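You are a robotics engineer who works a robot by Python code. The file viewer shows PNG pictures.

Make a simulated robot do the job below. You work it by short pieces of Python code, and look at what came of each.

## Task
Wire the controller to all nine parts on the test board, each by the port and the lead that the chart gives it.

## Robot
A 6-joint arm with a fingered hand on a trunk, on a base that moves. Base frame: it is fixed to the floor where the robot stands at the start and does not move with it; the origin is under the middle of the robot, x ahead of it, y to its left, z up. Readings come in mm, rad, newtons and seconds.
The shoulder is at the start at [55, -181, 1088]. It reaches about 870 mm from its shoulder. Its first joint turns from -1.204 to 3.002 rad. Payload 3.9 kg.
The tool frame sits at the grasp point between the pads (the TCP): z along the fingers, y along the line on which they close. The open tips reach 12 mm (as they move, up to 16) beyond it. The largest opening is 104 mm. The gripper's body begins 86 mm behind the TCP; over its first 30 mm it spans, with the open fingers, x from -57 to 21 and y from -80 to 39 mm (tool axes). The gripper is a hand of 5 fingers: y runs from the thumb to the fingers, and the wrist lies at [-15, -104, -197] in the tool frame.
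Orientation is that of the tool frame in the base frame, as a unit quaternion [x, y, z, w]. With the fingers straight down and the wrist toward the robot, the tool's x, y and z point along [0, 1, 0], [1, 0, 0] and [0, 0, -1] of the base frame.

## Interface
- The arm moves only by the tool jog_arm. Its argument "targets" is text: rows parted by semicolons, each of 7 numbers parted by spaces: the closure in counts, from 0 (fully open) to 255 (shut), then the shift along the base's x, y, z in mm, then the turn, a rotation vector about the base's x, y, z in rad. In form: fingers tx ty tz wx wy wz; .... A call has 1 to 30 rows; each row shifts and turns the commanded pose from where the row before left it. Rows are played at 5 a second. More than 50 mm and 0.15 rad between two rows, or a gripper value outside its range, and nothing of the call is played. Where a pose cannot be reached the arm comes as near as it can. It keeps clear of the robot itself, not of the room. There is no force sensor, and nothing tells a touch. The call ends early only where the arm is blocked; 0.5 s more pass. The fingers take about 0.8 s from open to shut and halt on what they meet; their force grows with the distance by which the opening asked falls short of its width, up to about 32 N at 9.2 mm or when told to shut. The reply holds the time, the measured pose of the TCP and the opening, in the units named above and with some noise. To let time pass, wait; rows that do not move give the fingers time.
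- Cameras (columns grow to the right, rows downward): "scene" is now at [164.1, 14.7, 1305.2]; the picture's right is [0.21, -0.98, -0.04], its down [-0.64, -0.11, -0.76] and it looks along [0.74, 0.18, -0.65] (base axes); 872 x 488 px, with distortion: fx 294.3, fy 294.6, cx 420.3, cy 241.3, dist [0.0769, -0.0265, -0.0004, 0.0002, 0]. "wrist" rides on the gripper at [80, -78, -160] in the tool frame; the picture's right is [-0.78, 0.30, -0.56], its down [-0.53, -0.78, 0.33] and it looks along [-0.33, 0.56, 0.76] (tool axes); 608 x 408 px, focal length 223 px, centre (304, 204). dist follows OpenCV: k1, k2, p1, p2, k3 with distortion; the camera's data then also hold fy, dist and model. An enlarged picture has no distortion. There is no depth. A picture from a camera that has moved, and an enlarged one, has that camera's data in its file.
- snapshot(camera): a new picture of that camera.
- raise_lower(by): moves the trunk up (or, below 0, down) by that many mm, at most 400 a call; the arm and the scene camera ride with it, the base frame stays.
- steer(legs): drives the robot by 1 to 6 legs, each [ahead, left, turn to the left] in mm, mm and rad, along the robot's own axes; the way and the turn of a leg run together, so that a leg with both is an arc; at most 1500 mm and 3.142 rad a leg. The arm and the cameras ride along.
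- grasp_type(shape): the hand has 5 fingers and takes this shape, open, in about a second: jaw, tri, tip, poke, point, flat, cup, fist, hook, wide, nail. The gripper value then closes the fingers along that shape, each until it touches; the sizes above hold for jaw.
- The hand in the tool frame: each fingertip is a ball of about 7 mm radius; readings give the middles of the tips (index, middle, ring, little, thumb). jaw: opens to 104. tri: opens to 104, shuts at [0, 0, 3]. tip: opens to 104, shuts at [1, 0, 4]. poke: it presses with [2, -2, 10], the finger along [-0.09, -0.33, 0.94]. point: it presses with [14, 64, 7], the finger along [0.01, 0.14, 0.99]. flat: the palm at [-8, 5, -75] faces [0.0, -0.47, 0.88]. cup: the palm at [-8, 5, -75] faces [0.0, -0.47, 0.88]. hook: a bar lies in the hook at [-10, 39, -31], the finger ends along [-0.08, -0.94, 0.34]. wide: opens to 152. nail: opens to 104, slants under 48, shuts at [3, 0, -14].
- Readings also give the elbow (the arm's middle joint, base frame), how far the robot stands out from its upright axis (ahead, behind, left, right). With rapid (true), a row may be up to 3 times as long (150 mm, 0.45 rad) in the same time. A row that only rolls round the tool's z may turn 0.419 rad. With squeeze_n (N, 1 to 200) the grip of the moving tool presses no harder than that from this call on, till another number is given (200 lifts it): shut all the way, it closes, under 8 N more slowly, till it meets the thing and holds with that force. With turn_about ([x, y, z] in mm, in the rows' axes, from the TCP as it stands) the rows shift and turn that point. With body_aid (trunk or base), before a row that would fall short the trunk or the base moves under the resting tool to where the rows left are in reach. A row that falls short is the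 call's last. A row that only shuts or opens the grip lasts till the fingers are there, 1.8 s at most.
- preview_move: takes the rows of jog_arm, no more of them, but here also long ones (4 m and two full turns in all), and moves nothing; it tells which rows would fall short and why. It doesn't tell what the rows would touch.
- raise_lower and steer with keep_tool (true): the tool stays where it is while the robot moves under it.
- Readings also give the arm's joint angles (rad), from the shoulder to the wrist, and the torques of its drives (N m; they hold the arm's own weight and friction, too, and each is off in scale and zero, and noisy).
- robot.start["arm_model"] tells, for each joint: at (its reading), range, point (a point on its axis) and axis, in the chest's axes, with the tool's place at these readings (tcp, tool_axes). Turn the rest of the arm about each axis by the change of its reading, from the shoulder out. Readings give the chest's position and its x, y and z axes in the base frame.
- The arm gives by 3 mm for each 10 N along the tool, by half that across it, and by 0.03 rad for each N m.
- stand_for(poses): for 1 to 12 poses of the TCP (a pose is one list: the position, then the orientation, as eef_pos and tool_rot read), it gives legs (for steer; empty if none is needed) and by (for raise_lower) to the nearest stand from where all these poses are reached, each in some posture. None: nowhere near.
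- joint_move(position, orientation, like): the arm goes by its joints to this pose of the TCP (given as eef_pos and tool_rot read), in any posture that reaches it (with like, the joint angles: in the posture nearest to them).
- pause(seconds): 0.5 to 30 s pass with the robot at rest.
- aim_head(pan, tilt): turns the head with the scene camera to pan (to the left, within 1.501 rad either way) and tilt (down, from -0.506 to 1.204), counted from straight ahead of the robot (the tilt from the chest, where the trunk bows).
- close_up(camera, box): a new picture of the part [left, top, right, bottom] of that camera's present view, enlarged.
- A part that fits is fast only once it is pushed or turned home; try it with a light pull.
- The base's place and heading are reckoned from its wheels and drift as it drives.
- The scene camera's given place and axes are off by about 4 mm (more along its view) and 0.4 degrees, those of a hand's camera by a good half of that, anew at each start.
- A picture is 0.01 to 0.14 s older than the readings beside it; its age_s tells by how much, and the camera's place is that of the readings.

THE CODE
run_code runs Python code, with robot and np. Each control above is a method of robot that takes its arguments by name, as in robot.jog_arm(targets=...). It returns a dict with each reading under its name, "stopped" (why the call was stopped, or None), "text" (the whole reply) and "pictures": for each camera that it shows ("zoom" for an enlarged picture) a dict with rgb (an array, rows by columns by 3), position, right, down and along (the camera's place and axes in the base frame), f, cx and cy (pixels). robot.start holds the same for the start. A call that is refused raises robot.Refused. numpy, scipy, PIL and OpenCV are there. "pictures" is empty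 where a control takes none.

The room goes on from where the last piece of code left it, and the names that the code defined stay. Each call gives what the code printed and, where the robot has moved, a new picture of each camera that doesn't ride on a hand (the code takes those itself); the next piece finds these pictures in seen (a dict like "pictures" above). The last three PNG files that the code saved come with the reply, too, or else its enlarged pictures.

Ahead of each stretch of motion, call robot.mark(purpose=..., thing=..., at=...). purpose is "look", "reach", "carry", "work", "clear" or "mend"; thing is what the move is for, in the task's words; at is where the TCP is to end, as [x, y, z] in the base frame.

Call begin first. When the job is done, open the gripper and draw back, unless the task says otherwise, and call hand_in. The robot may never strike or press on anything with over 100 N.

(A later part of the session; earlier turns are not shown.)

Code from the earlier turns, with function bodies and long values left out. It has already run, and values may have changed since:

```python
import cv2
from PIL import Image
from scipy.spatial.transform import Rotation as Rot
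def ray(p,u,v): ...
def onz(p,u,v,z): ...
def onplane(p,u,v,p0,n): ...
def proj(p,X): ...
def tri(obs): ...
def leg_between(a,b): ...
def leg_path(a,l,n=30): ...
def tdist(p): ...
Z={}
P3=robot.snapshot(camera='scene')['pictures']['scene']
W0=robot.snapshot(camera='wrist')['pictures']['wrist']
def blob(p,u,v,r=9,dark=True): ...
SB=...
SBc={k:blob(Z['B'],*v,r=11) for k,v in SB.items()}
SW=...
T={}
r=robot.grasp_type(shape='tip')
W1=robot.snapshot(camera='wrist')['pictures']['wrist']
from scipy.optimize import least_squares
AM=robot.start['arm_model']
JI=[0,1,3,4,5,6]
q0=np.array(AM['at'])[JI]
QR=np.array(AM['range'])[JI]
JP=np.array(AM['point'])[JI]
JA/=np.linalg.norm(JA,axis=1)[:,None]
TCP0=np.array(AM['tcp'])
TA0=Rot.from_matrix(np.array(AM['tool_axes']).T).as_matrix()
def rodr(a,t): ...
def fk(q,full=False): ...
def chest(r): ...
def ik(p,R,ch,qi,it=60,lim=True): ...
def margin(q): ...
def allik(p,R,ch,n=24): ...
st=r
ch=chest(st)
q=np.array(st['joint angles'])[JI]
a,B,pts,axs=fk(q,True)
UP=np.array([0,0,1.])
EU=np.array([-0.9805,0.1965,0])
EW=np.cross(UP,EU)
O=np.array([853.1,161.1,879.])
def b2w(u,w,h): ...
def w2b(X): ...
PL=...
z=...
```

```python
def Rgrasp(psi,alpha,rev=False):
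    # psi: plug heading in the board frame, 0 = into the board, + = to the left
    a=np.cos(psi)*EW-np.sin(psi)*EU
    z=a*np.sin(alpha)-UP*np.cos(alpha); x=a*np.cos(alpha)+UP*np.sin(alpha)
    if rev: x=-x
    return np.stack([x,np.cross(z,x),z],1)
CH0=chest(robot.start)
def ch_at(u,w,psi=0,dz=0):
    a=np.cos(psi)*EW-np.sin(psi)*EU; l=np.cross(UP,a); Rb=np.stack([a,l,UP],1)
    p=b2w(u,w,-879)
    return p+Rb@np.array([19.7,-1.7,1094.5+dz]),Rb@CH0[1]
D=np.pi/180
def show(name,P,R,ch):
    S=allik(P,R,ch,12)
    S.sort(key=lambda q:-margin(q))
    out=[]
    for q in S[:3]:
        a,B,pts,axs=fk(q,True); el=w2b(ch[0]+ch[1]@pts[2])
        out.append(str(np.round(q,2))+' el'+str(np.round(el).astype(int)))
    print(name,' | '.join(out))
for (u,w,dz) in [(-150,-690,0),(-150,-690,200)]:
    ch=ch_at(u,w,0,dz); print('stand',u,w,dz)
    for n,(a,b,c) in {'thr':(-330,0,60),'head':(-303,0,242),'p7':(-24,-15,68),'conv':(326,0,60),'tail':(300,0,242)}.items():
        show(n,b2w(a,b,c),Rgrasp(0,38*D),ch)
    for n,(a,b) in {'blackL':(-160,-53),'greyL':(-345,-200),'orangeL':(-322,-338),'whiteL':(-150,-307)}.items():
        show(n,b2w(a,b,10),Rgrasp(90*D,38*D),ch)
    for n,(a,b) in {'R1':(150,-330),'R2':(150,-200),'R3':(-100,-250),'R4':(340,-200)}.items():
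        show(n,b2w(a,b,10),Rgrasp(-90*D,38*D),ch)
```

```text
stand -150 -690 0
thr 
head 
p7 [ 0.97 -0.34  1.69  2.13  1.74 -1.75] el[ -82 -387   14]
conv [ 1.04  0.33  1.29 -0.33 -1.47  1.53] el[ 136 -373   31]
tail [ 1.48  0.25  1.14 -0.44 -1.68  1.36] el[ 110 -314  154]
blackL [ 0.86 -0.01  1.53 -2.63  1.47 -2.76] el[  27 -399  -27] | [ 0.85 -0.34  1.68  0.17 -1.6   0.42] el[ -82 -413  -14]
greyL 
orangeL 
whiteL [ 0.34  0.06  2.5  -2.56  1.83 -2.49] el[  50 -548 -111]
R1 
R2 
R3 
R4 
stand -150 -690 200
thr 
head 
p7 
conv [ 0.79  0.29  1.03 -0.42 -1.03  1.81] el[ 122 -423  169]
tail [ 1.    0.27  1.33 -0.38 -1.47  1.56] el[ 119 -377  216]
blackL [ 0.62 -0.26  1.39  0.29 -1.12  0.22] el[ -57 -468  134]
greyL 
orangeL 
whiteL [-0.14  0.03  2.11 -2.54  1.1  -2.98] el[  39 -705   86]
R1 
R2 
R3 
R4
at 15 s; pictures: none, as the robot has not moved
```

```python
def sp1(a,p,q):
    p=p-a*(a@p);q=q-a*(a@q); return np.arctan2(a@np.cross(p,q),p@q)
def sp2(a1,a2,p,q):
    c=a1@a2; al=(c*(a2@p)-a1@q)/(c*c-1); be=(c*(a1@q)-a2@p)/(c*c-1); n=np.cross(a1,a2)
    g2=(p@p-al*al-be*be-2*al*be*c)/(n@n)
    if g2<0: return []
    out=[]
    for g in (np.sqrt(g2),-np.sqrt(g2)):
        z=al*a1+be*a2+g*n; out.append((sp1(a1,z,q),sp1(a2,p,z)))
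    return out
SH=JP[1]; WR=JP[4]; WT=TA0.T@(WR-TCP0)
wrap=lambda x:(x+np.pi)%(2*np.pi)-np.pi
def aik(p,R,ch,tol=0.0):
    pc=ch[1].T@(np.array(p)-ch[0]);Rc=ch[1].T@R
    w=pc+Rc@WT; d=np.linalg.norm(w-SH)
    a=JA[2];u=WR-JP[2];v=SH-JP[2];up=u-a*(a@u);vp=v-a*(a@v);d2=d*d-(a@(u-v))**2
    t0=np.arctan2(a@np.cross(up,vp),up@vp);c=(up@up+vp@vp-d2)/(2*np.linalg.norm(up)*np.linalg.norm(vp))
    if abs(c)>1: return []
    S=[]
    for t3 in (t0+np.arccos(c),t0-np.arccos(c)):
        q3=wrap(q0[2]+t3)
        if not QR[2,0]<=q3<=QR[2,1]: continue
        R3=rodr(a,t3); w3=JP[2]+R3@u-SH
        for t1,t2 in sp2(JA[0],JA[1],w3,w-SH):
            q1=wrap(q0[0]+t1);q2=wrap(q0[1]+t2)
            if not(QR[0,0]-tol<=q1<=QR[0,1]+tol and QR[1,0]-tol<=q2<=QR[1,1]+tol): continue
            Ra=rodr(JA[0],t1)@rodr(JA[1],t2)@R3; Rw=Ra.T@Rc@TA0.T
            for t4,t5 in sp2(JA[3],JA[4],JA[5],Rw@JA[5]):
                R45=rodr(JA[3],t4)@rodr(JA[4],t5); x=np.cross(JA[5],[1,0,0.]); t6=sp1(JA[5],x,R45.T@Rw@x)
                q=np.array([q1,q2,q3,wrap(q0[3]+t4),wrap(q0[4]+t5),wrap(q0[5]+t6)])
                if margin(q)>=-tol: S.append(q)
    return S
def elbow(q,ch): return w2b(ch[0]+ch[1]@fk(q,True)[2][2])
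print(aik(st['eef_pos'],Rot.from_quat(st['tool_rot']).as_matrix(),chest(st)))
print('L1,L2',np.linalg.norm(JP[2]-SH),np.linalg.norm(WR-JP[2]))
def show(name,P,R,ch):
    S=aik(P,R,ch); S.sort(key=lambda q:-margin(q))
    print(name,' | '.join(str(np.round(q,2))+' el'+str(np.round(elbow(q,ch)).astype(int)) for q in S))
for (u,w,ps,dz) in [(-150,-690,25,200),(-300,-690,15,250),(-250,-690,40,250)]:
    ch=ch_at(u,w,ps*D,dz); print('stand',u,w,ps,dz)
    for n,(a,b,c) in {'thr':(-330,0,60),'head':(-303,0,242),'p7':(-24,-15,68),'conv':(326,0,60),'tail':(300,0,242)}.items():
        show(n,b2w(a,b,c),Rgrasp(0,38*D),ch)
    for n,(a,b) in {'blackL':(-160,-53),'greyL':(-345,-200),'orangeL':(-322,-338),'whiteL':(-150,-307)}.items():
        show(n,b2w(a,b,10),Rgrasp(90*D,38*D),ch)
    for n,(a,b) in {'R1':(150,-330),'R2':(150,-200),'R3':(-100,-250),'R4':(340,-200)}.items():
        show(n,b2w(a,b,10),Rgrasp(-90*D,38*D),ch)
```

```text
[array([ 1.191,  1.584,  2.366,  1.853, -1.818,  0.829]), array([ 1.191,  1.584,  2.366, -1.288,  1.818, -2.313])]
L1,L2 332.2346459958684 305.0607316584683
stand -150 -690 25 200
thr [ 1.22 -0.36  0.17 -1.08 -1.46  2.82] el[-238 -355  280] | [ 1.22 -0.36  0.17  2.07  1.46 -0.33] el[-238 -355  280]
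head [ 1.19 -0.39  0.83 -1.13 -1.78  2.26] el[-243 -364  275] | [ 1.19 -0.39  0.83  2.01  1.78 -0.88] el[-243 -364  275]
p7 [ 0.51  0.15  1.48 -0.71 -1.53  2.13] el[ -26 -416  111] | [ 0.51  0.15  1.48  2.44  1.53 -1.01] el[ -26 -416  111]
conv [-0.01  1.16  1.18  0.31 -0.89  2.35] el[ 261 -428  275] | [-0.87  1.88  1.18 -2.37  0.56 -0.12] el[ 230 -335  435] | [-0.01  1.16  1.18 -2.83  0.89 -0.79] el[ 261 -428  275]
tail 
blackL [ 0.31  0.42  1.45  0.76 -0.76  0.47] el[  80 -440  114] | [ 0.31  0.42  1.45 -2.39  0.76 -2.67] el[  80 -440  114]
greyL [ 0.14 -0.37  1.73 -0.05 -0.85  0.5 ] el[-129 -593  100]
orangeL 
whiteL [-0.47  0.3   2.18  0.34 -0.64  0.78] el[ 146 -669  138] | [-0.47  0.3   2.18 -2.8   0.64 -2.36] el[ 146 -669  138]
R1 [-1.1   2.38  1.7   2.12 -1.11 -2.19] el[  95 -249  450] | [-1.1   2.38  1.7  -1.02  1.11  0.95] el[  95 -249  450]
R2 
R3 
R4 [ 0.33  0.88  0.9  -2.86  1.95  0.11] el[ 191 -396  205]
stand -300 -690 15 250
thr [ 0.83 -0.35  0.72 -1.18 -1.35  2.51] el[-307 -409  233] | [ 0.83 -0.35  0.72  1.96  1.35 -0.63] el[-307 -409  233]
head [ 0.93 -0.38  1.17 -1.15 -1.61  2.03] el[-322 -395  257] | [ 0.93 -0.38  1.17  2.    1.61 -1.11] el[-322 -395  257]
p7 [ 0.47  0.29  1.32 -0.54 -1.23  2.12] el[ -83 -446  165] | [ 0.47  0.29  1.32  2.6   1.23 -1.03] el[ -83 -446  165]
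conv [ 0.85  0.82  0.18  0.05 -0.32  1.66] el[  48 -365  301]
tail [ 0.61  1.08  0.92  0.37 -0.93  1.67] el[ 116 -422  331] | [-0.66  1.97  0.92  1.46 -0.47  2.11] el[ 122 -396  525] | [-0.66  1.97  0.92 -1.68  0.47 -1.03] el[ 122 -396  525] | [ 0.61  1.08  0.92 -2.77  0.93 -1.47] el[ 116 -422  331]
blackL [ 0.38  0.49  1.13  1.23 -0.74 -0.11] el[ -15 -461  180]
greyL [ 0.05 -0.06  1.7   0.42 -0.79  0.29] el[-157 -603  128] | [ 0.05 -0.06  1.7  -2.72  0.79 -2.86] el[-157 -603  128]
orangeL [-0.39 -0.16  2.02  0.46 -0.71  0.11] el[-155 -745  168]
whiteL [-0.59  0.82  1.89  1.27 -0.21  0.21] el[ 127 -653  276] | [-0.59  0.82  1.89 -1.87  0.21 -2.93] el[ 127 -653  276]
R1 
R2 
R3 
R4 
stand -250 -690 40 250
thr [ 0.67  0.04  1.06 -0.86 -1.56  2.5 ] el[-259 -382  183] | [ 0.67  0.04  1.06  2.28  1.56 -0.64] el[-259 -382  183]
head [ 0.81  0.11  1.44 -0.85 -1.88  2.07] el[-264 -338  213] | [ 0.81  0.11  1.44  2.29  1.88 -1.07] el[-264 -338  213]
p7 [-0.1   0.95  1.55  0.04 -1.4   2.7 ] el[  70 -374  265] | [-1.    2.06  1.55  0.81 -0.94 -2.73] el[ -26 -224  492] | [-1.    2.06  1.55 -2.33  0.94  0.41] el[ -26 -224  492]
conv [-0.77  1.36  0.68  0.97 -0.25  2.47] el[ 123 -353  394] | [-0.77  1.36  0.68 -2.17  0.25 -0.67] el[ 123 -353  394]
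tail 
blackL [-0.36  1.08  1.36  2.41 -0.18 -0.42] el[ 108 -384  310] | [-0.36  1.08  1.36 -0.73  0.18  2.72] el[ 108 -384  310]
greyL [-0.22  0.37  1.85  0.17 -0.56  1.13] el[  -1 -525  163]
orangeL [-0.6   0.04  2.1  -0.03 -0.44  0.99] el[  -6 -682  202]
whiteL 
R1 
R2 [-0.12  1.02  1.02  0.82 -1.83 -2.7 ] el[  79 -365  285] | [-0.12  1.02  1.02 -2.32  1.83  0.45] el[  79 -365  285]
R3 
R4
at 15 s; pictures: none, as the robot has not moved
```

```python
def good(q,ch,m=0.08):
    return margin(q)>m and abs(q[4])>0.25 and q[2]>0.4 and q[1]<1.3 and elbow(q,ch)[2]>100
poses={}
for n,(a,b,c) in {'thr':(-330,0,60),'brake':(-213,0,60),'head':(-303,0,242),'p1':(-96,-15,124),'p6':(-72,-15,68),'p9':(72,-15,68),'key':(211,0,60),'conv':(326,0,60),'tail':(300,0,242)}.items(): poses[n]=(b2w(a,b,c),Rgrasp(0,38*D))
for n,(a,b) in {'blackL':(-160,-53),'greenL':(-275,-56),'greyL':(-345,-200),'redL':(-128,-202),'orangeL':(-322,-338),'whiteL':(-150,-307)}.items(): poses[n]=(b2w(a,b,10),Rgrasp(90*D,38*D))
for n,(a,b) in {'greenR':(185,-162),'redR':(345,-188),'blueR':(186,-224),'whiteR':(323,-296),'orangeR':(150,-326)}.items(): poses[n]=(b2w(a,b,10),Rgrasp(-90*D,38*D))
us=np.arange(-700,301,25)
for w,ps,dz in [(-680,0,250),(-680,-20,250),(-680,20,250),(-760,0,250),(-680,0,180)]:
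    print('w,psi,dz',w,ps,dz); print(' '*8+''.join('|' if u%100==0 else ' ' for u in us),' -700..300')
    for n,(P,R) in poses.items():
        s=''
        for u in us:
            ch=ch_at(u,w,ps*D,dz); S=aik(P,R,ch)
            s+='#' if any(good(q,ch) for q in S) else ('-' if S else '.')
        print(n.ljust(8)+s)
```

```text
w,psi,dz -680 0 250
        |   |   |   |   |   |   |   |   |   |   |  -700..300
thr     #########--..............................
brake   ##############--.........................
head    #########-...............................
p1      ##################-......................
p6      -##################--....................
p9      ......-##################--..............
key     .............-#################--........
conv    .................-##################-....
tail    .............-###################--......
blackL  ........-#################--.............
greenL  ...-#################--..................
greyL   ################-........................
redL    ...-####################-................
orangeL ###############-.........................
whiteL  -#####################-..................
greenR  .........................................
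redR    ........................--###-------.....
blueR   ..............-####--....................
whiteR  ...............--------..................
orangeR ......---.....-..........................
w,psi,dz -680 -20 250
        |   |   |   |   |   |   |   |   |   |   |  -700..300
thr     ##--.....................................
brake   .--####--................................
head    ##--.....................................
p1      ..-########-.............................
p6      ....--######--...........................
p9      ..........--######--.....................
key     ..................--####--...............
conv    ......................--#####-...........
tail    ................--########--.............
blackL  .............--####--....................
greenL  ........--####--.........................
greyL   ###########-.............................
redL    .....-##############-....................
orangeL ############-............................
whiteL  .##################-.....................
greenR  .........................................
redR    .........................................
blueR   .........................................
whiteR  ..................-######----............
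orangeR .........-#######-----...................
w,psi,dz -680 20 250
        |   |   |   |   |   |   |   |   |   |   |  -700..300
thr     ##################---....................
brake   ######################----...............
head    #################--......................
p1      #########################---.............
p6      ###########################---...........
p9      .....############################---.....
key     ...........-###########################--
conv    ................#########################
tail    ............-#--.....-###################
blackL  ......-###########################---....
greenL  .-###########################---.........
greyL   ----##--#############-...................
redL    ...-####-----##--############--..........
orangeL ........#---######-......................
whiteL  -##-...........----#######-..............
greenR  ...................---...........-.......
redR    .........................--..............
blueR   .................--......................
whiteR  .............--#######-..................
orangeR ......#########--........................
w,psi,dz -760 0 250
        |   |   |   |   |   |   |   |   |   |   |  -700..300
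thr     --####---................................
brake   ...----####---...........................
head    ###########--............................
p1      ...--###############--...................
p6      ......--############--...................
p9      ............--############--.............
key     ....................----####---..........
conv    .........................---####----.....
tail    ..................-################--....
blackL  ...............----###----...............
greenL  ..........---#####---....................
greyL   #################-.......................
redL    ......-###################-..............
orangeL ################-........................
whiteL  ..#####################-.................
greenR  .........................................
redR    .........................................
blueR   .........................................
whiteR  ....................-####---.........-...
orangeR ..........--####--.......................
w,psi,dz -680 0 180
        |   |   |   |   |   |   |   |   |   |   |  -700..300
thr     #########-...............................
brake   #############--..........................
head    #########-...............................
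p1      #################--......................
p6      ###################-.....................
p9      .....###################--...............
key     ...........-##################--.........
conv    ................###################-.....
tail    .............-###################-.......
blackL  ......###################-...............
greenL  .-############--####--...................
greyL   #######---------.........................
redL    .-##############--------.................
orangeL .......####----..........................
whiteL  ##-.........#####-----...................
greenR  ................--#--....................
redR    ....................-##--................
blueR   ...........-###-.........................
whiteR  .............####--......................
orangeR .....####--.---..........................
at 15 s; pictures: none, as the robot has not moved
```

```python
def zoom(cam,c,half,P=None):
    W,H=(872,488) if cam=='scene' else (608,408)
    hx=half; hy=half*H/W
    u=min(max(c[0],hx),W-hx); v=min(max(c[1],hy),H-hy)
    return robot.close_up(camera=cam, box=[float(u-hx),float(v-hy),float(u+hx),float(v+hy)])['pictures']['zoom']
def crop(p,c,hw,hh,s):
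    # enlarged crop as a picture dict with its own intrinsics
    x0=int(round(c[0]-hw));y0=int(round(c[1]-hh))
    M=np.array([[s,0,-(x0-0.5)*s-0.5],[0,s,-(y0-0.5)*s-0.5]])
    im=cv2.warpAffine(p['rgb'],M,(int(2*hw*s),int(2*hh*s)),flags=cv2.INTER_CUBIC)
    q=dict(p); q['rgb']=im; q['f']=p['f']*s
    if 'fy' in p: q['fy']=p['fy']*s
    q['cx']=p['cx']*s+M[0,2]; q['cy']=p['cy']*s+M[1,2]; return q
def bright(im,g=0.65): return (255*(im/255.)**g).astype(np.uint8)
def mosaic(ims,n,name):
    h=max(i.shape[0] for i in ims);w=max(i.shape[1] for i in ims);R=(len(ims)+n-1)//n
    A=np.zeros((R*h,n*w,3),np.uint8)
    for k,i in enumerate(ims): A[k//n*h:k//n*h+i.shape[0],k%n*w:k%n*w+i.shape[1]]=i
    Image.fromarray(A).save(name)
CP={}
for k in ['whiteL','orangeL','greyL','greenR','blueR','orangeR']:
    z,a1,b1,a2,b2=PL[k]; X=onz(Z[z],(a1+a2)/2,(b1+b2)/2,886)
    zz=zoom('scene',proj(P3,X),40); CP[k]=crop(zz,proj(zz,X),200,130,1); print(k,zz['f'])
mosaic([bright(c['rgb']) for c in CP.values()],3,'m.png')
```

```text
whiteL 3216.0
orangeL 3216.0
greyL 3241.2
greenR 3222.2
blueR 3228.6
orangeR 3216.0
at 15 s; pictures: m.png
```

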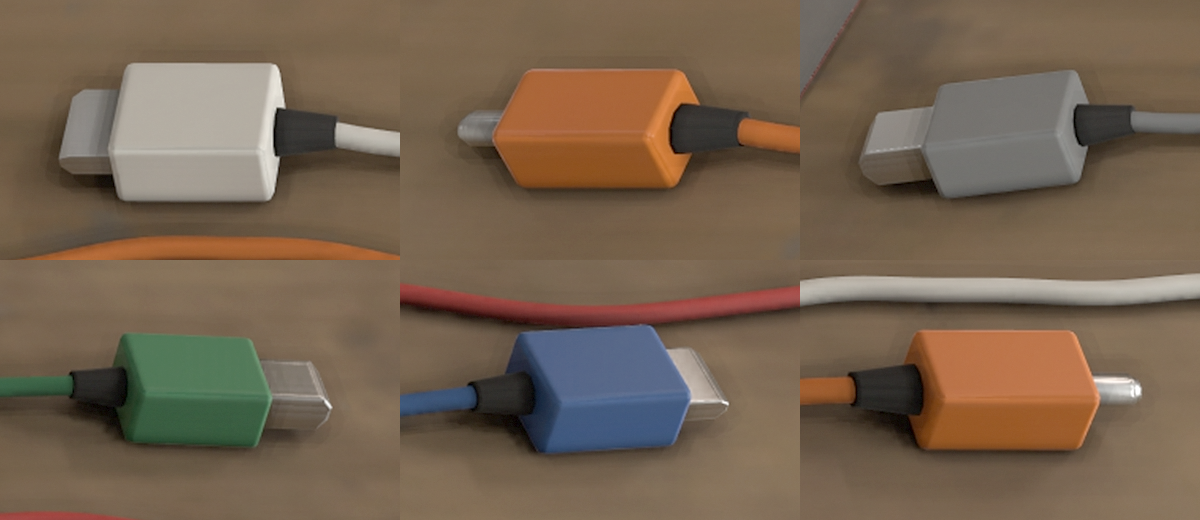

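```python
# rough size fit from corner points (crop pixels), lying on z=879
def fitbox(c,pts,psi0,X0):
    def res(x):
        u,w,psi,L,W,H=x; a=np.cos(psi)*EW-np.sin(psi)*EU; l=np.cross(UP,a); o=b2w(u,w,0)
        return np.concatenate([proj(c,o+a*s[0]*L/2+l*s[1]*W/2+UP*s[2]*H)-np.array(uv) for s,uv in pts])
    s=least_squares(res,[X0[0],X0[1],psi0,26,18,14]); return s.x,np.abs(s.fun).max()
print('white',fitbox(CP['whiteL'],[((1,-1,1),(125,62)),((-1,-1,1),(280,63)),((-1,1,1),(269,153)),((1,1,1),(107,151)),((1,1,0),(116,202)),((-1,1,0),(274,202))],1.57,(-150,-307)))
print('orange',fitbox(CP['orangeL'],[((1,-1,1),(127,68)),((-1,-1,1),(284,68)),((-1,1,1),(254,138)),((1,1,1),(91,137)),((1,1,0),(117,189)),((-1,1,0),(276,189))],1.57,(-320,-337)))
print('grey',fitbox(CP['greyL'],[((1,-1,1),(139,85)),((-1,-1,1),(278,68)),((-1,1,1),(266,130)),((1,1,1),(120,144)),((1,1,0),(141,199)),((-1,1,0),(281,183))],1.57,(-340,-200)))
print('green',fitbox(CP['greenR'],[((-1,1,1),(122,72)),((1,1,1),(254,76)),((1,-1,1),(273,137)),((-1,-1,1),(137,133)),((-1,-1,0),(123,183)),((1,-1,0),(259,189))],-1.57,(185,-160)))
print('blue',fitbox(CP['blueR'],[((-1,1,1),(117,71)),((1,1,1),(255,63)),((1,-1,1),(293,135)),((-1,-1,1),(149,142)),((-1,-1,0),(139,194)),((1,-1,0),(280,187))],-1.57,(185,-225)))
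poses={}
for n,(a,b,c) in {'thr':(-330,0,60),'brake':(-213,0,60),'head':(-303,0,242),'p1':(-96,-15,124),'p6':(-72,-15,68),'p9':(72,-15,68),'key':(211,0,60),'conv':(326,0,60),'tail':(300,0,242)}.items():
    poses[n]=(b2w(a,b,c),Rgrasp(0,40*D)); poses[n+'*']=(b2w(a,b,c),Rgrasp(0,47*D,True))
for n,(a,b) in {'blackL':(-160,-53),'greenL':(-275,-56),'greyL':(-345,-200),'redL':(-128,-202),'blueL':(-283,-275),'orangeL':(-322,-338),'whiteL':(-150,-307)}.items(): poses[n]=(b2w(a,b,10),Rgrasp(90*D,40*D))
for n,(a,b) in {'blackR':(312,-38),'greyR':(118,-99),'greenR':(185,-162),'redR':(345,-188),'blueR':(186,-224),'whiteR':(323,-296),'orangeR':(150,-326)}.items(): poses[n+'*']=(b2w(a,b,10),Rgrasp(-90*D,47*D,True))
for w,ps,dz in [(-680,20,250),(-680,30,230)]:
    print('w,psi,dz',w,ps,dz); print(' '*9+''.join('|' if u%100==0 else ' ' for u in us),' -700..300')
    for n,(P,R) in poses.items():
        s=''
        for u in us:
            ch=ch_at(u,w,ps*D,dz); S=aik(P,R,ch)
            s+='#' if any(good(q,ch) for q in S) else ('-' if S else '.')
        print(n.ljust(9)+s)
```

```text
white (array([-149.767, -306.717,    1.595,   25.99 ,   18.52 ,   12.784]), np.float64(2.0481759203971706))
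orange (array([-322.131, -337.095,    1.598,   25.303,   13.399,   12.909]), np.float64(2.5311817305953355))
grey (array([-341.409, -202.46 ,    1.768,   25.657,   17.215,   13.719]), np.float64(2.9502461620575104))
green (array([ 182.041, -161.042,   -1.621,   25.868,   18.058,   13.423]), np.float64(1.9359410812451188))
blue (array([ 185.96 , -223.84 ,   -1.481,   26.035,   18.326,   12.83 ]), np.float64(4.281358959378167))
w,psi,dz -680 20 250
         |   |   |   |   |   |   |   |   |   |   |  -700..300
thr      ##################---....................
thr*     ##########################---............
brake    ######################----...............
brake*   ..-############################---.......
head     #################--......................
head*    .....-###################--..............
p1       #########################---.............
p1*      .....-############################--.....
p6       ###########################---...........
p6*      .......-###########################---...
p9       .....############################--......
p9*      .............-###########################
key      ...........-###########################--
key*     ...................-#####################
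conv     ................#########################
conv*    ........................-################
tail     ............#--.......-##################
tail*    ....................-#--.....--##########
blackL   ......-###########################---....
greenL   ..-##########################---.........
greyL    ---##################-...................
redL     ...-#####---####-#############-..........
blueL    .........#---########-...................
orangeL  ........#----######......................
whiteL   .###..........-#---#######-..............
blackR*  ...............-#########################
greyR*   .....--#########################--.......
greenR*  ......---########################-.......
redR*    ...........----###-###################-..
blueR*   ....------.....-###############-.........
whiteR*  .........###...........###########-......
orangeR* .-##-...........###########..............
w,psi,dz -680 30 230
         |   |   |   |   |   |   |   |   |   |   |  -700..300
thr      #######################..................
thr*     ------#########################-.........
brake    --#########################-.............
brake*   ..-##------#########################.....
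head     .....#################-----..............
head*    .............##################----......
p1       ...........-###################---.......
p1*      .....-.............-###################--
p6       --.......-#######################-.......
p6*      .......-#-.......-#######################
p9       ....-#-........-######################--.
p9*      .............#--.......-#################
key      ..........-###-----######################
key*     ...................-##-----##############
conv     ...............-##------#################
conv*    .......................-###-----#########
tail     .............................############
tail*    .....................................####
blackL   ......-################################..
greenL   .-################################-......
greyL    ..........---###########-................
redL     ...-##............---###########--.......
blueL    .............#-########-.................
orangeL  ...........-#-######.....................
whiteL   .#-...............#--#######.............
blackR*  ..............--#########################
greyR*   ....------...--######################---.
greenR*  .....----...........################--...
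redR*    ...........---.............##############
blueR*   ....-#-..............############-.......
whiteR*  .........--...............##########-....
orangeR* ..#................-########-............
at 15 s; pictures: none, as the robot has not moved
```

```python
ST0=st
robot.mark(purpose='reach',thing='black lead')
st=robot.raise_lower(by=240)
print(st['text'])
```

```text
time_s: 19.1
eef_pos: [756.2, 743.4, 1329.8]
tool_rot: [0.996, -0.084, 0.001, -0.001]
finger_gap: 103.9
shape: tip
fingertips: [[0.1, 58.3, 1.8], [-9.0, -3.8, -47.0], [-25.4, -7.4, -54.7], [-36.3, -8.5, -61.2], [-0.3, -59.8, 1.9]]
joint angles: [0.705, 1.939, 0.0, 2.321, -1.257, 1.368, -2.436]
joint torques: [3.83, 7.83, -0.12, -4.93, 0.42, -0.66, -0.01]
elbow: [579.8, 1074.8, 1447.5]
trunk travel left (down, up): [-440.0, 17.0]
robot x, y, heading: [1054.8, 951.2, -1.739]
stands out: [322.0, 311.0, 284.0, 574.0]
chest position: [1055.7, 981.7, 1336.9]
chest axes: [[-0.1683, -0.9857, -0.0006], [0.9857, -0.1684, 0.0036], [-0.0037, 0.0, 1.0]]
head pan, tilt: [0.0, 0.497]
at 19 s; pictures: scene
```

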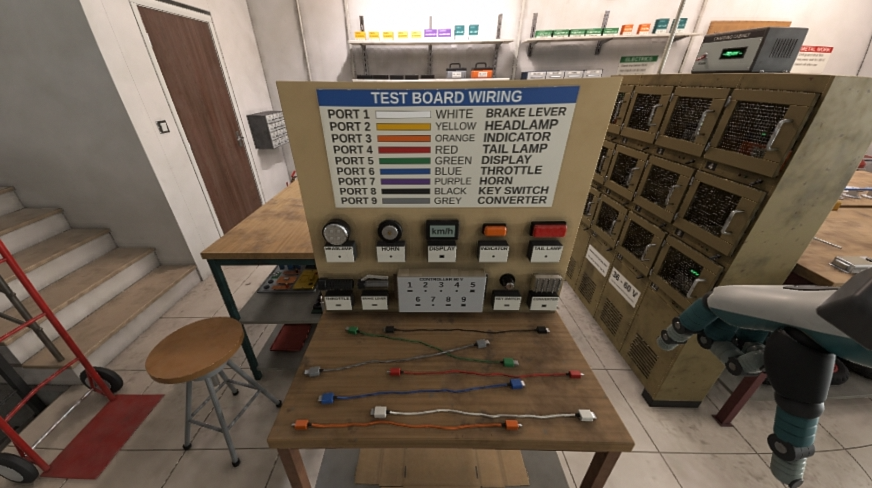

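```python
from scipy import ndimage as ndi
KIND={'p1':'f','p6':'f','p8':'f','thr':'f','brake':'f','key':'f','p5':'s','p9':'s','disp':'s','conv':'s'}
for k in ['p2','p3','p4','p7','head','horn','ind','tail']: KIND[k]='r'
HOLE={'f':(15.5,5.5),'s':(13.3,9),'r':(7,7)}
SOCK={'head':(-302,13,243),'horn':(-151,13,243),'disp':(0,13,243),'ind':(151,13,243),'tail':(300,13,243),'thr':(-330,13,60),'brake':(-213,13,60),'key':(213,13,60),'conv':(327,13,60)}
for i in range(5): SOCK['p%d'%(i+1)]=(-96+48*i,0,125)
for i in range(4): SOCK['p%d'%(i+6)]=(-72+48*i,0,69)
SOCK={k:np.array(v,float) for k,v in SOCK.items()}
def ortho(p,c,e1,e2,hw,hh,res):
    xs=np.arange(-hw,hw+1e-6,res);ys=np.arange(-hh,hh+1e-6,res)
    G=c+xs[None,:,None]*e1+ys[:,None,None]*e2
    uv=proj(p,G.reshape(-1,3)).reshape(len(ys),len(xs),2).astype(np.float32)
    im=cv2.remap(p['rgb'],uv[...,0],uv[...,1],cv2.INTER_LINEAR,borderMode=cv2.BORDER_REPLICATE)
    return im,xs,ys
def inside(p,X,m=0):
    X=np.atleast_2d(X)
    if ((X-p['position'])@p['along']).min()<20: return False
    uv=np.atleast_2d(proj(p,X));H,W=p['rgb'].shape[:2]
    return uv[:,0].min()>m and uv[:,0].max()<W-m and uv[:,1].min()>m and uv[:,1].max()<H-m
def find_socket(p,k,srch=8,c=None):
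    c=b2w(*SOCK[k]) if c is None else c
    a,b=HOLE[KIND[k]];res=0.2
    im,xs,ys=ortho(p,c,EU,-UP,srch+a/2+3.6,srch+b/2+3.6,res); g=im.astype(np.float32).mean(2)
    tx=np.arange(-(a/2+3),a/2+3+1e-6,res);ty=np.arange(-(b/2+3),b/2+3+1e-6,res);X,Y=np.meshgrid(tx,ty)
    m=(X**2+Y**2<(a/2)**2) if KIND[k]=='r' else (abs(X)<a/2)&(abs(Y)<b/2)
    t=cv2.GaussianBlur(1-m.astype(np.float32),(0,0),1.5)
    s=cv2.matchTemplate(g,t,cv2.TM_CCOEFF_NORMED); j,i=np.unravel_index(s.argmax(),s.shape)
    sub=g[j:j+t.shape[0],i:i+t.shape[1]]
    inn=ndi.binary_erosion(m,iterations=4); out=~ndi.binary_dilation(m,iterations=8)
    lo=np.median(sub[inn]);hi=np.median(sub[out])
    w=np.clip(((hi-sub)/(hi-lo+1e-6)-0.25)/0.5,0,1)*(~out)
    if w.sum()<1: return None,0,None,None
    dx=(w.sum(0)@xs[i:i+t.shape[1]])/w.sum();dy=(w.sum(1)@ys[j:j+t.shape[0]])/w.sum()
    sz=(np.sort(w.sum(1))[-8:].mean()*res,np.sort(w.sum(0))[-8:].mean()*res)
    return c+dx*EU-dy*UP,float(s.max()),(dx,-dy),sz
FIX=lambda p,cam:p
def look_sockets(cam,keys=None,srch=8,thr=0.8,verbose=True,zf=6):
    raw=robot.snapshot(camera=cam)['pictures'][cam]; full=FIX(raw,cam); zs=[]; obs={}
    W=full['rgb'].shape[1]
    for k in sorted(keys or SOCK,key=lambda k:SOCK[k][0]):
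        c=b2w(*SOCK[k]); box=np.array([c+EU*a*(srch+11)+UP*b*(srch+8) for a in(-1,1) for b in(-1,1)])
        if not inside(full,box,2): continue
        d=c-full['position']; 
        if d@EW/np.linalg.norm(d)<0.15: continue
        z=next((z for z in zs if inside(z,box,2)),None)
        if z is None:
            uv=proj(full,box); need=max(np.ptp(uv[:,0]),np.ptp(uv[:,1])*1.8)/2*1.15
            hx=max(W/2/zf,need); cc=proj(full,c)
            z=FIX(zoom(cam,cc,hx),cam); zs.append(z)
        X,s,dd,sz=find_socket(z,k,srch)
        if s>thr:
            dv=X-z['position']; obs[k]=np.array([dv@z['right'],dv@z['down']])/(dv@z['along'])
        if verbose and dd is not None: print(cam,k,round(s,2),np.round(dd,1),np.round(sz,1))
    return {'cam':cam,'pose':{k:np.array(raw[k]) for k in('position','right','down','along')},'obs':obs,'pic':raw}
VIEWS=[]
for cam in('scene','wrist'):
    v=look_sockets(cam,srch=12,thr=0.75); v['stand']=0; VIEWS.append(v)
Image.fromarray(VIEWS[-1]['pic']['rgb']).save('w0.png')
```

```text
scene thr 0.98 [ -2.  -11.4] [15.8  5.9]
scene head 0.99 [-2.1 -8. ] [7.  6.8]
scene brake 0.98 [-0.6 -8.8] [15.8  5.9]
scene horn 0.99 [-0.5 -5.5] [7.  6.8]
scene p1 0.99 [ 0.  -4.1] [15.4  5.7]
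scene p6 0.99 [ 0.5 -3.9] [15.3  5.6]
scene p2 0.98 [ 0.4 -3.1] [6.6 6.4]
scene p7 0.98 [ 0.8 -2.9] [6.5 6.4]
scene disp 0.99 [ 0.1 -3.2] [13.3  9.3]
scene p3 0.98 [ 0.7 -2.1] [6.6 6.4]
scene p8 0.99 [ 1.  -1.9] [15.2  5.6]
scene p4 0.98 [ 0.8 -1.2] [6.5 6.4]
scene p9 0.99 [ 1.  -0.9] [13.1  9.2]
scene p5 0.99 [ 0.8 -0.2] [13.   9.1]
scene ind 0.99 [-1.  -0.7] [6.8 6.6]
scene key 0.99 [-0.5  0. ] [15.4  5.9]
scene tail 0.99 [-1.2  1.7] [6.8 6.7]
scene conv 0.99 [0.4 2.5] [13.2  9.3]
wrist brake 0.99 [ 3.8 -0.7] [15.6  5.9]
wrist p1 0.99 [3.9 3. ] [15.3  5.6]
wrist p6 0.99 [4.3 3.6] [15.3  5.5]
wrist p2 0.98 [4.  3.8] [6.5 6.3]
wrist p7 0.97 [4.3 4.4] [6.4 6.3]
wrist disp 0.99 [3.  2.4] [13.2  9.2]
wrist p3 0.98 [4.  4.5] [6.5 6.3]
wrist p8 0.99 [4.3 5.2] [15.2  5.5]
wrist p4 0.97 [4.  5.3] [6.5 6.3]
wrist p9 0.99 [4.2 6. ] [13.  9.]
wrist p5 0.99 [3.8 6.1] [13.  9.]
wrist ind 0.99 [1.8 4.5] [6.7 6.5]
wrist key 0.99 [2.3 6.7] [15.3  5.8]
wrist tail 0.99 [1.6 6.5] [6.7 6.6]
wrist conv 0.99 [3.  8.7] [13.2  9.2]
at 19 s; pictures: w0.png
```

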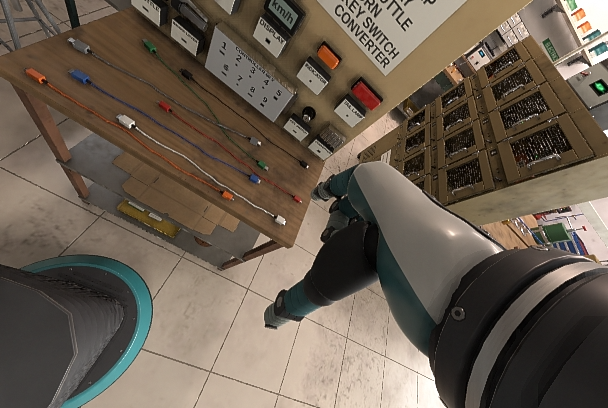

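```python
def add_old(zs,cam,stand):
    obs={}
    for z in zs:
        for k in SOCK:
            c=b2w(*SOCK[k])
            if not inside(z,np.array([c+EU*a*14+UP*b*12 for a in(-1,1) for b in(-1,1)]),0): continue
            X,s,dd,sz=find_socket(z,k,11)
            if s>0.85:
                dv=X-z['position']; obs[k]=np.array([dv@z['right'],dv@z['down']])/(dv@z['along'])
    VIEWS.append({'cam':cam,'pose':{k:np.array(zs[0][k]) for k in('position','right','down','along')},'obs':obs,'stand':stand,'w':0.5}); print(cam,len(obs))
add_old([Z['B']],'scene',0); add_old([Z['parts'],Z['ctrl']],'scene',0); add_old([Z['w1'],Z['w3']],'wrist',0)
KEYS=list(SOCK)
ROW={k:(0 if k in('head','horn','disp','ind','tail') else 1 if k in('thr','brake','key','conv') else 2 if k in('p1','p2','p3','p4','p5') else 3) for k in KEYS}
PARTS=[k for k in KEYS if k[0]!='p']
MOUNT={'scene':np.zeros(6),'wrist':np.zeros(6)}
STANDS={0:np.array([O[0],O[1],np.arctan2(EU[1],EU[0])])}
LAY=np.array([SOCK[k][0] for k in PARTS]+[48,243,60,125,69,13,13])
def layout(L):
    S={}
    for i,k in enumerate(PARTS): S[k]=np.array([L[i],L[14+ROW[k]],L[10+ROW[k]]])
    for i in range(5): S['p%d'%(i+1)]=np.array([(i-2)*L[9],0,L[12]])
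    for i in range(4): S['p%d'%(i+6)]=np.array([(i-1.5)*L[9],0,L[13]])
    return S
def camR(p):
    M=np.stack([p['right'],p['down'],p['along']],1); U_,_,V_=np.linalg.svd(M); return U_@V_
def corr(pose,m):
    R=camR(pose); return pose['position']+R@m[:3], R@Rot.from_rotvec(m[3:]).as_matrix()
def stand_frame(s):
    eu=np.array([np.cos(s[2]),np.sin(s[2]),0]); return np.array([s[0],s[1],879.]),np.stack([eu,np.cross(UP,eu),UP],1)
def BA(views,verbose=True):
    global LAY
    sk=sorted({v['stand'] for v in views})
    x0=np.r_[MOUNT['scene'],MOUNT['wrist'],LAY,np.concatenate([STANDS[s] for s in sk]),np.zeros(6*len(views))]
    n0=28;n1=n0+3*len(sk)
    Rs=[camR(v['pose']) for v in views]; OB=[np.array(list(v['obs'].values())) for v in views]
    def res(x,parts=False):
        S=layout(x[12:28]); out=[]
        for j,v in enumerate(views):
            o,B=stand_frame(x[n0+3*sk.index(v['stand']):][:3]); m=(x[:6] if v['cam']=='scene' else x[6:12])+x[n1+6*j:n1+6*j+6]
            c=v['pose']['position']+Rs[j]@m[:3];R=Rs[j]@Rot.from_rotvec(m[3:]).as_matrix()
            X=(o+np.array([S[k] for k in v['obs']])@B.T-c)@R
            out.append(((X[:,:2]/X[:,2:]-OB[j])/(0.00025 if v['cam']=='scene' else 0.0004)*v.get('w',1)).ravel())
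        if parts: return out
        pr=[x[:3]/4,x[3:6]/0.007,x[6:9]/2.5,x[9:12]/0.004,(x[n1:].reshape(-1,6)/np.array([.25,.25,.25,.0007,.0007,.0007])).ravel()]
        return np.concatenate(out+pr)
    sc=np.ones(len(x0)); sc[[3,4,5,9,10,11]]=0.002; sc[n0+2:n1:3]=0.002; sc[n1:]=np.tile([1,1,1,.002,.002,.002],len(views))
    s=least_squares(res,x0,x_scale=sc,loss='soft_l1',f_scale=2.0); x=s.x
    MOUNT['scene']=x[:6].copy();MOUNT['wrist']=x[6:12].copy();LAY=x[12:28].copy()
    for i,k in enumerate(sk): STANDS[k]=x[n0+3*i:n0+3*i+3].copy()
    SOCK.update(layout(LAY))
    sd=np.sqrt(np.diag(np.linalg.pinv(s.jac.T@s.jac)))
    if verbose:
        f=np.array([1,1,1,1000,1000,1000])
        print('scene',x[:6]*f,'sd',sd[:6]*f);print('wrist',x[6:12]*f,'sd',sd[6:12]*f);print('lay',LAY,'sd',sd[12:28].round(1));print('stands',{k:STANDS[k] for k in sk},sd[n0:n1])
        for j,(v,r_) in enumerate(zip(views,res(x,True))): print(j,v['cam'],v['stand'],len(v['obs']),'rms',round(float(np.sqrt((r_**2).mean())),2),np.round(x[n1+6*j:n1+6*j+6]*f,2))
def use_stand(k):
    global O,EU,EW,CUR
    O,B=stand_frame(STANDS[k]);EU=B[:,0];EW=B[:,1];CUR=k
def FIX(p,cam):
    q=dict(p); c,R=corr(p,MOUNT[cam]); q['position']=c;q['right'],q['down'],q['along']=R.T; return q
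BA(VIEWS); use_stand(0)
```

```text
scene 18
scene 18
wrist 8
scene [-1.215 -1.616 -0.478  2.246  0.237  4.342] sd [2.394 1.293 1.585 2.016 1.988 1.279]
wrist [-0.027  2.206 -1.884  2.239 -6.44  -0.065] sd [1.977 1.934 1.684 2.342 1.763 1.989]
lay [-299.908 -149.979    0.054  149.823  299.55  -327.749 -211.765  211.543  327.294   47.951  246.079   63.626  129.234   73.385   11.927   11.74 ] sd [0.6 0.3 0.2 0.3 0.6 0.7 0.5 0.5 0.7 0.1 2.1 2.3 2.2 2.3 0.6 0.6]
stands {0: array([855.125, 163.777,   2.962])} [2.666 2.042 0.003]
0 scene 0 18 rms 0.19 [ 0.    0.02  0.02 -0.1  -0.16  0.08]
1 wrist 0 15 rms 0.12 [-0.1  -0.1  -0.09  0.95 -0.61 -0.39]
2 scene 0 18 rms 0.18 [ 0.   -0.09 -0.01  0.4  -0.03  0.02]
3 scene 0 18 rms 0.33 [-0.01  0.06 -0.01 -0.27  0.19 -0.06]
4 wrist 0 8 rms 0.14 [ 0.1   0.12  0.07 -0.84  0.42  0.39]
at 19 s; pictures: none, as the robot has not moved
```

```python
def ch_at(u,w,psi=0,dz=0):
    a=np.cos(psi)*EW-np.sin(psi)*EU; l=np.cross(UP,a); Rb=np.stack([a,l,UP],1)
    return b2w(u,w,-879)+Rb@np.array([-30.2,-4.2,1336.9+dz]),Rb
PLG={}
for k,(z,a1,b1,a2,b2) in PL.items():
    zz=FIX(Z[z],'scene'); t=w2b(onz(zz,a1,b1,886));b=w2b(onz(zz,a2,b2,886)); PLG[k]=(t,b); print(k,t[:2].round(),b[:2].round())
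print('table',[w2b(onz(FIX(P3,'scene'),u,v,879)).round() for u,v in [(216,341),(706,343),(299,209),(595,207)]])
def robot_b(st):
    x,y,h=st['robot x, y, heading']; p=w2b([x,y,879]); return p[0],p[1],wrap(h-np.arctan2(EW[1],EW[0]))
print(robot_b(st))
AN,AR=40*D,47*D
poses={}
for n in ['thr','brake','head','horn','p1','p6','p8','p9','p5','disp','ind','key','conv','tail']:
    c=SOCK[n]+[0,-16,0]; poses[n]=(b2w(*c),Rgrasp(0,AN)); poses[n+'*']=(b2w(*c),Rgrasp(0,AR,True))
for k,(t,b) in PLG.items():
    c=(t+b)/2
    if k[-1]=='L': poses[k]=(b2w(c[0],c[1],10),Rgrasp(90*D,AN))
    else: poses[k+'*']=(b2w(c[0],c[1],10),Rgrasp(-90*D,AR,True))
for (u,w,ps,dz) in [(50,-685,20,0),(50,-685,20,-60)]:
    ch=ch_at(u,w,ps*D,dz); print('stand',u,w,ps,dz)
    for n in ['blackR*','key*','blackL','p8','greyR*','conv*','p9','p9*','greenR*','greenL','redR*','redL','tail*','ind*','disp','disp*','p5','p5*']: show(n,*poses[n],ch)
```

```text
greenL [-301.  -35.] [-253.  -47.]
blackL [-182.  -40.] [-138.  -41.]
greyL [-374. -189.] [-325. -184.]
redL [-152. -191.] [-108. -191.]
blueL [-313. -263.] [-267. -261.]
whiteL [-178. -297.] [-134. -298.]
orangeL [-353. -325.] [-308. -324.]
blackR [337. -38.] [290. -38.]
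greyR [143. -88.] [  95. -100.]
greenR [ 208. -160.] [ 158. -157.]
redR [ 367. -190.] [ 321. -191.]
blueR [ 206. -221.] [ 161. -224.]
whiteR [ 342. -298.] [ 296. -297.]
orangeR [ 167. -324.] [ 122. -324.]
table [array([-392., -357.,    0.]), array([ 390., -354.,    0.]), array([-393.,   46.,    0.]), array([403.,  52.,   0.])]
(np.float64(-55.407448870705046), np.float64(-810.453655351218), np.float64(0.011882454053881553))
stand 50 -685 20 0
blackR* [ 0.41  0.22  0.97 -0.79 -0.99  0.33] el[ 233 -442  176] | [ 0.41  0.22  0.97  2.36  0.99 -2.81] el[ 233 -442  176]
key* [ 0.33  0.55  1.08 -1.77  0.81  0.99] el[ 341 -442  203] | [ 0.33  0.55  1.08  1.37 -0.81 -2.15] el[ 341 -442  203]
blackL [ 0.67 -0.15  0.58  0.35 -0.39  0.37] el[  94 -418  221] | [ 0.67 -0.15  0.58 -2.79  0.39 -2.78] el[  94 -418  221]
p8 [ 0.72 -0.27  0.68 -1.13 -1.36  2.55] el[  57 -425  238] | [ 0.72 -0.27  0.68  2.02  1.36 -0.59] el[  57 -425  238]
greyR* [ 0.44 -0.21  0.96 -1.2  -1.21  0.46] el[  98 -481  180] | [ 0.44 -0.21  0.96  1.94  1.21 -2.68] el[  98 -481  180]
conv* [ 0.32  0.75  0.86 -1.4   0.92  0.68] el[ 396 -440  240] | [ 0.32  0.75  0.86  1.74 -0.92 -2.46] el[ 396 -440  240]
p9 [ 0.62 -0.2   0.87 -1.07 -1.34  2.44] el[  85 -436  213] | [ 0.62 -0.2   0.87  2.07  1.34 -0.7 ] el[  85 -436  213]
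p9* [ 0.39  0.24  1.21  0.87 -0.8  -1.86] el[ 241 -445  175] | [ 0.39  0.24  1.21 -2.27  0.8   1.29] el[ 241 -445  175]
greenR* [ 0.17 -0.17  1.36 -1.13 -1.2   0.31] el[ 139 -554  142] | [ 0.17 -0.17  1.36  2.02  1.2  -2.83] el[ 139 -554  142]
greenL 
redR* [-0.1   0.28  1.61 -0.68 -1.17  0.31] el[ 306 -584  141] | [-0.1   0.28  1.61  2.46  1.17 -2.83] el[ 306 -584  141]
redL [ 0.12 -0.31  1.38  0.09 -0.66  0.44] el[ 102 -586  149]
tail* [ 0.4   0.95  1.25  1.57 -1.04 -1.9 ] el[ 437 -426  296] | [ 0.4   0.95  1.25 -1.57  1.04  1.24] el[ 437 -426  296] | [-0.76  2.08  1.25  0.49  0.65  0.3 ] el[ 443 -391  558] | [-0.76  2.08  1.25 -2.65 -0.65 -2.84] el[ 443 -391  558]
ind* [ 0.55  0.54  1.42  1.   -1.12 -1.6 ] el[ 319 -392  235] | [ 0.55  0.54  1.42 -2.14  1.12  1.54] el[ 319 -392  235] | [-0.87  2.48  1.42  1.17  0.48 -0.02] el[ 333 -340  606]
disp [ 0.91 -0.33  0.88 -1.1  -1.61  2.24] el[  27 -400  291] | [ 0.91 -0.33  0.88  2.04  1.61 -0.9 ] el[  27 -400  291]
disp* [ 0.69  0.1   1.36  0.52 -1.15 -1.52] el[ 169 -385  224] | [ 0.69  0.1   1.36 -2.62  1.15  1.63] el[ 169 -385  224]
p5 [ 0.61 -0.17  1.08 -1.01 -1.43  2.25] el[  93 -435  209] | [ 0.61 -0.17  1.08  2.13  1.43 -0.89] el[  93 -435  209]
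p5* [ 0.41  0.33  1.34  0.88 -0.92 -1.73] el[ 268 -434  185] | [ 0.41  0.33  1.34 -2.27  0.92  1.41] el[ 268 -434  185]
stand 50 -685 20 -60
blackR* [ 0.42  0.25  1.16 -0.68 -1.13  0.18] el[ 241 -439  119] | [ 0.42  0.25  1.16  2.46  1.13 -2.97] el[ 241 -439  119]
key* [ 0.35  0.62  1.22  1.3  -0.88 -1.96] el[ 358 -436  157] | [ 0.35  0.62  1.22 -1.84  0.88  1.18] el[ 358 -436  157]
blackL [ 0.64 -0.17  0.83  0.21 -0.61  0.51] el[  92 -428  155]
p8 [ 0.72 -0.29  0.86 -1.11 -1.46  2.39] el[  51 -428  181] | [ 0.72 -0.29  0.86  2.03  1.46 -0.75] el[  51 -428  181]
greyR* [ 0.45 -0.23  1.14 -1.16 -1.29  0.28] el[  91 -483  122] | [ 0.45 -0.23  1.14  1.98  1.29 -2.86] el[  91 -483  122]
conv* [ 0.29  0.85  1.02 -1.43  0.94  0.87] el[ 420 -443  200] | [ 0.29  0.85  1.02  1.71 -0.94 -2.27] el[ 420 -443  200]
p9 [ 0.64 -0.21  1.02 -1.05 -1.44  2.28] el[  78 -433  159] | [ 0.64 -0.21  1.02  2.09  1.44 -0.86] el[  78 -433  159]
p9* [ 0.44  0.27  1.34  0.79 -0.93 -1.7 ] el[ 245 -432  124] | [ 0.44  0.27  1.34 -2.35  0.93  1.44] el[ 245 -432  124]
greenR* [ 0.19 -0.19  1.53 -1.09 -1.29  0.13] el[ 128 -549   86]
greenL 
redR* [-0.08  0.34  1.78 -0.58 -1.32  0.2 ] el[ 321 -571   87] | [-0.08  0.34  1.78  2.56  1.32 -2.94] el[ 321 -571   87]
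redL [ 0.14 -0.36  1.55  0.02 -0.84  0.48] el[  85 -586   96]
tail* [ 0.52  0.98  1.28  1.52 -1.14 -1.8 ] el[ 437 -410  257] | [ 0.52  0.98  1.28 -1.62  1.15  1.34] el[ 437 -410  257] | [-0.57  2.05  1.28  0.21  0.66  0.56] el[ 456 -413  513]
ind* [ 0.68  0.55  1.45  0.97 -1.25 -1.52] el[ 314 -367  199] | [ 0.68  0.55  1.45 -2.17  1.25  1.62] el[ 314 -367  199] | [-0.72  2.47  1.45 -2.26 -0.46 -2.87] el[ 346 -364  575] | [-0.72  2.47  1.45  0.88  0.46  0.27] el[ 346 -364  575]
disp [ 1.01 -0.33  0.91 -1.09 -1.69  2.15] el[  21 -388  257] | [ 1.01 -0.33  0.91  2.05  1.69 -1.  ] el[  21 -388  257]
disp* [ 0.8   0.1   1.39  0.5  -1.27 -1.46] el[ 161 -361  192] | [ 0.8   0.1   1.39 -2.64  1.27  1.68] el[ 161 -361  192]
p5 [ 0.67 -0.18  1.18 -1.01 -1.53  2.12] el[  85 -424  162] | [ 0.67 -0.18  1.18  2.13  1.53 -1.02] el[  85 -424  162]
p5* [ 0.48  0.36  1.43  0.83 -1.04 -1.61] el[ 271 -414  140] | [ 0.48  0.36  1.43 -2.31  1.04  1.53] el[ 271 -414  140]
at 19 s; pictures: none, as the robot has not moved
```

```python
def smap(names,w,ps,dz,us=np.arange(-600,301,25)):
    print('w,psi,dz',w,ps,dz); print(' '*9+''.join('|' if u%100==0 else ' ' for u in us),us[0],us[-1])
    for n in names:
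        P,R=poses[n]; s=''
        for u in us:
            ch=ch_at(u,w,ps*D,dz); S=aik(P,R,ch)
            s+='#' if any(good(q,ch) for q in S) else ('-' if S else '.')
        print(n.ljust(9)+s)
for ps in (15,25,35):
    smap(['greyR*','p9*','blackR*','key*','blackL','p8','greyL','conv','conv*','blueR*','p6*','blueL','thr','whiteR*','p1*','whiteL','brake','greenL','redL','orangeL'],-680,ps,-30)
```

```text
w,psi,dz -680 15 -30
         |   |   |   |   |   |   |   |   |   | -600 300
greyR*   ..#########################--........
p9*      ..........-#########################-
blackR*  ............-#######################-
key*     ................-####################
blackL   ....-#######################-........
p8       #########################---.........
greyL    ###########-####-....................
conv     ............-########################
conv*    .....................-###############
blueR*   ----#################--##--..........
p6*      ....-#########################---....
blueL    .-###########-###....................
thr      ############--.......................
whiteR*  ....---..........-###########-.......
p1*      ..-#########################---......
whiteL   .........--##########-...............
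brake    #################--..................
greenL   -#######################-............
redL     ###################--####-...........
orangeL  ...--#########.......................
w,psi,dz -680 25 -30
         |   |   |   |   |   |   |   |   |   | -600 300
greyR*   .--############################---...
p9*      .........-###########################
blackR*  ...........-#########################
key*     ...............-#####################
blackL   ...-##########################-......
p8       ##############################-......
greyL    .---#########--####--................
conv     ...........-#########################
conv*    ....................-################
blueR*   ---...........#########---##-........
p6*      ...-###############################-.
blueL    ......---##########-.................
thr      ###############-.....................
whiteR*  ....#...............-##########-.....
p1*      .-####-###########################--.
whiteL   ............---########-.............
brake    ####################-................
greenL   ##########################-..........
redL     ##-.......---#########--####-........
orangeL  .....---#######-.....................
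w,psi,dz -680 35 -30
         |   |   |   |   |   |   |   |   |   | -600 300
greyR*   .--#--....-########################-.
p9*      .........#-.........-################
blackR*  ...........-#########################
key*     ...............-#--....--############
blackL   ..-#############################-....
p8       -.........######################-....
greyL    ......--#######---#####---...........
conv     ...........-#--.....-################
conv*    ...................-#--.....-########
blueR*   #................#########--###--....
p6*      ...--.........-######################
blueL    .........############-...............
thr      #################-...................
whiteR*  ....-..................##########-...
p1*      .-..............#####################
whiteL   ..............-##########-...........
brake    ######################-..............
greenL   ############################-........
redL     -..............--#######---####---...
orangeL  ........#########-...................
at 19 s; pictures: none, as the robot has not moved
```

```python
Wn=FIX(VIEWS[1]['pic'],'wrist'); Wo=FIX(W0,'wrist')
x,y,h=st['robot x, y, heading']; Rb=np.array([[np.cos(h),np.sin(h)],[-np.sin(h),np.cos(h)]])
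for zz in (200,300,400):
    print(zz,'new',[ (Rb@(onz(Wn,u,v,zz)[:2]-[x,y])).round() for u,v in [(0,266),(40,259),(80,255),(115,264),(140,285),(152,320),(147,360),(128,395)]])
    print(zz,'old',[ (Rb@(onz(Wo,u,v,zz)[:2]-[x,y])).round() for u,v in [(45,244),(80,245),(115,254),(140,277),(154,315),(148,355),(110,400)]])
S3=FIX(P3,'scene')
print('legs',[w2b(onz(S3,u,v,0)).round() for u,v in [(328,483),(556,486)]])
ch=ch_at(-150,-680,20*D,0)
for n in ['greyR*','p9*','blackR*','key*','blackL','p8','greyL','conv','blueR*','p6*','blueL','thr','whiteR*','p1*','whiteL','brake']: show(n,*poses[n],ch)
```

```text
200 new [array([122., 290.]), array([185., 219.]), array([248., 128.]), array([268.,   5.]), array([ 230., -129.]), array([ 125., -253.]), array([  -8., -322.]), array([-123., -328.])]
200 old [array([229., 166.]), array([266.,  93.]), array([283.,  -8.]), array([ 247., -122.]), array([ 154., -236.]), array([  43., -290.]), array([ -85., -261.])]
300 new [array([126., 254.]), array([184., 188.]), array([243., 104.]), array([260., -10.]), array([ 226., -133.]), array([ 129., -248.]), array([   6., -311.]), array([-100., -317.])]
300 old [array([224., 134.]), array([257.,  67.]), array([273., -24.]), array([ 240., -127.]), array([ 156., -230.]), array([  56., -279.]), array([ -60., -254.])]
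400 new [array([130., 217.]), array([184., 157.]), array([237.,  80.]), array([253., -24.]), array([ 222., -137.]), array([ 133., -242.]), array([  21., -300.]), array([ -77., -305.])]
400 old [array([219., 101.]), array([249.,  41.]), array([263., -40.]), array([ 234., -132.]), array([ 159., -225.]), array([  69., -269.]), array([ -35., -246.])]
legs [array([-386., -331., -879.]), array([ 397., -331., -879.])]
greyR* [ 0.2   0.23  1.27 -0.74 -1.09  0.29] el[  56 -495  150] | [ 0.2   0.23  1.27  2.4   1.09 -2.85] el[  56 -495  150]
p9* [ 0.23  0.71  1.1  -1.55  0.83  0.91] el[ 193 -455  223] | [ 0.23  0.71  1.1   1.6  -0.83 -2.23] el[ 193 -455  223]
blackR* [ 0.3   0.61  0.85 -0.41 -0.69  0.27] el[ 160 -441  211] | [ 0.3   0.61  0.85  2.74  0.69 -2.87] el[ 160 -441  211]
key* [ 0.4   0.84  0.57 -1.26  1.08  0.45] el[ 212 -419  269] | [ 0.4   0.84  0.57  1.89 -1.08 -2.7 ] el[ 212 -419  269]
blackL [ 0.39  0.21  1.    0.85 -0.65  0.11] el[  34 -444  172]
p8 [ 0.42  0.1   1.2  -0.77 -1.29  2.23] el[  -5 -447  171] | [ 0.42  0.1   1.2   2.37  1.29 -0.91] el[  -5 -447  171]
greyL [ 0.14 -0.35  1.34  0.04 -0.64  0.47] el[-112 -579  155]
conv [ 0.26  0.75  0.92 -0.11 -0.82  2.16] el[ 200 -445  235]
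blueR* [-0.27  0.42  1.72 -0.58 -1.17  0.41] el[ 164 -610  161] | [-0.27  0.42  1.72  2.56  1.17 -2.74] el[ 164 -610  161]
p6* [ 0.33  0.38  1.24  1.05 -0.8  -1.91] el[  91 -447  179] | [ 0.33  0.38  1.24 -2.09  0.8   1.23] el[  91 -447  179]
blueL [-0.15 -0.36  1.67  0.13 -0.7   0.31] el[ -86 -665  149]
thr 
whiteR* [-0.87  1.1   1.77 -0.32 -1.04  1.12] el[ 328 -598  341] | [-0.87  1.1   1.77  2.82  1.04 -2.02] el[ 328 -598  341]
p1* [ 0.39  0.36  1.36  0.9  -0.92 -1.73] el[  78 -433  184] | [ 0.39  0.36  1.36 -2.24  0.92  1.41] el[  78 -433  184]
whiteL [-0.39  0.08  1.89  0.51 -0.66  0.39] el[  76 -692  143] | [-0.39  0.08  1.89 -2.63  0.66 -2.75] el[  76 -692  143]
brake [ 0.88 -0.29  0.34 -1.14 -1.32  2.74] el[-161 -394  280] | [ 0.88 -0.29  0.34  2.    1.32 -0.4 ] el[-161 -394  280]
at 19 s; pictures: none, as the robot has not moved
```

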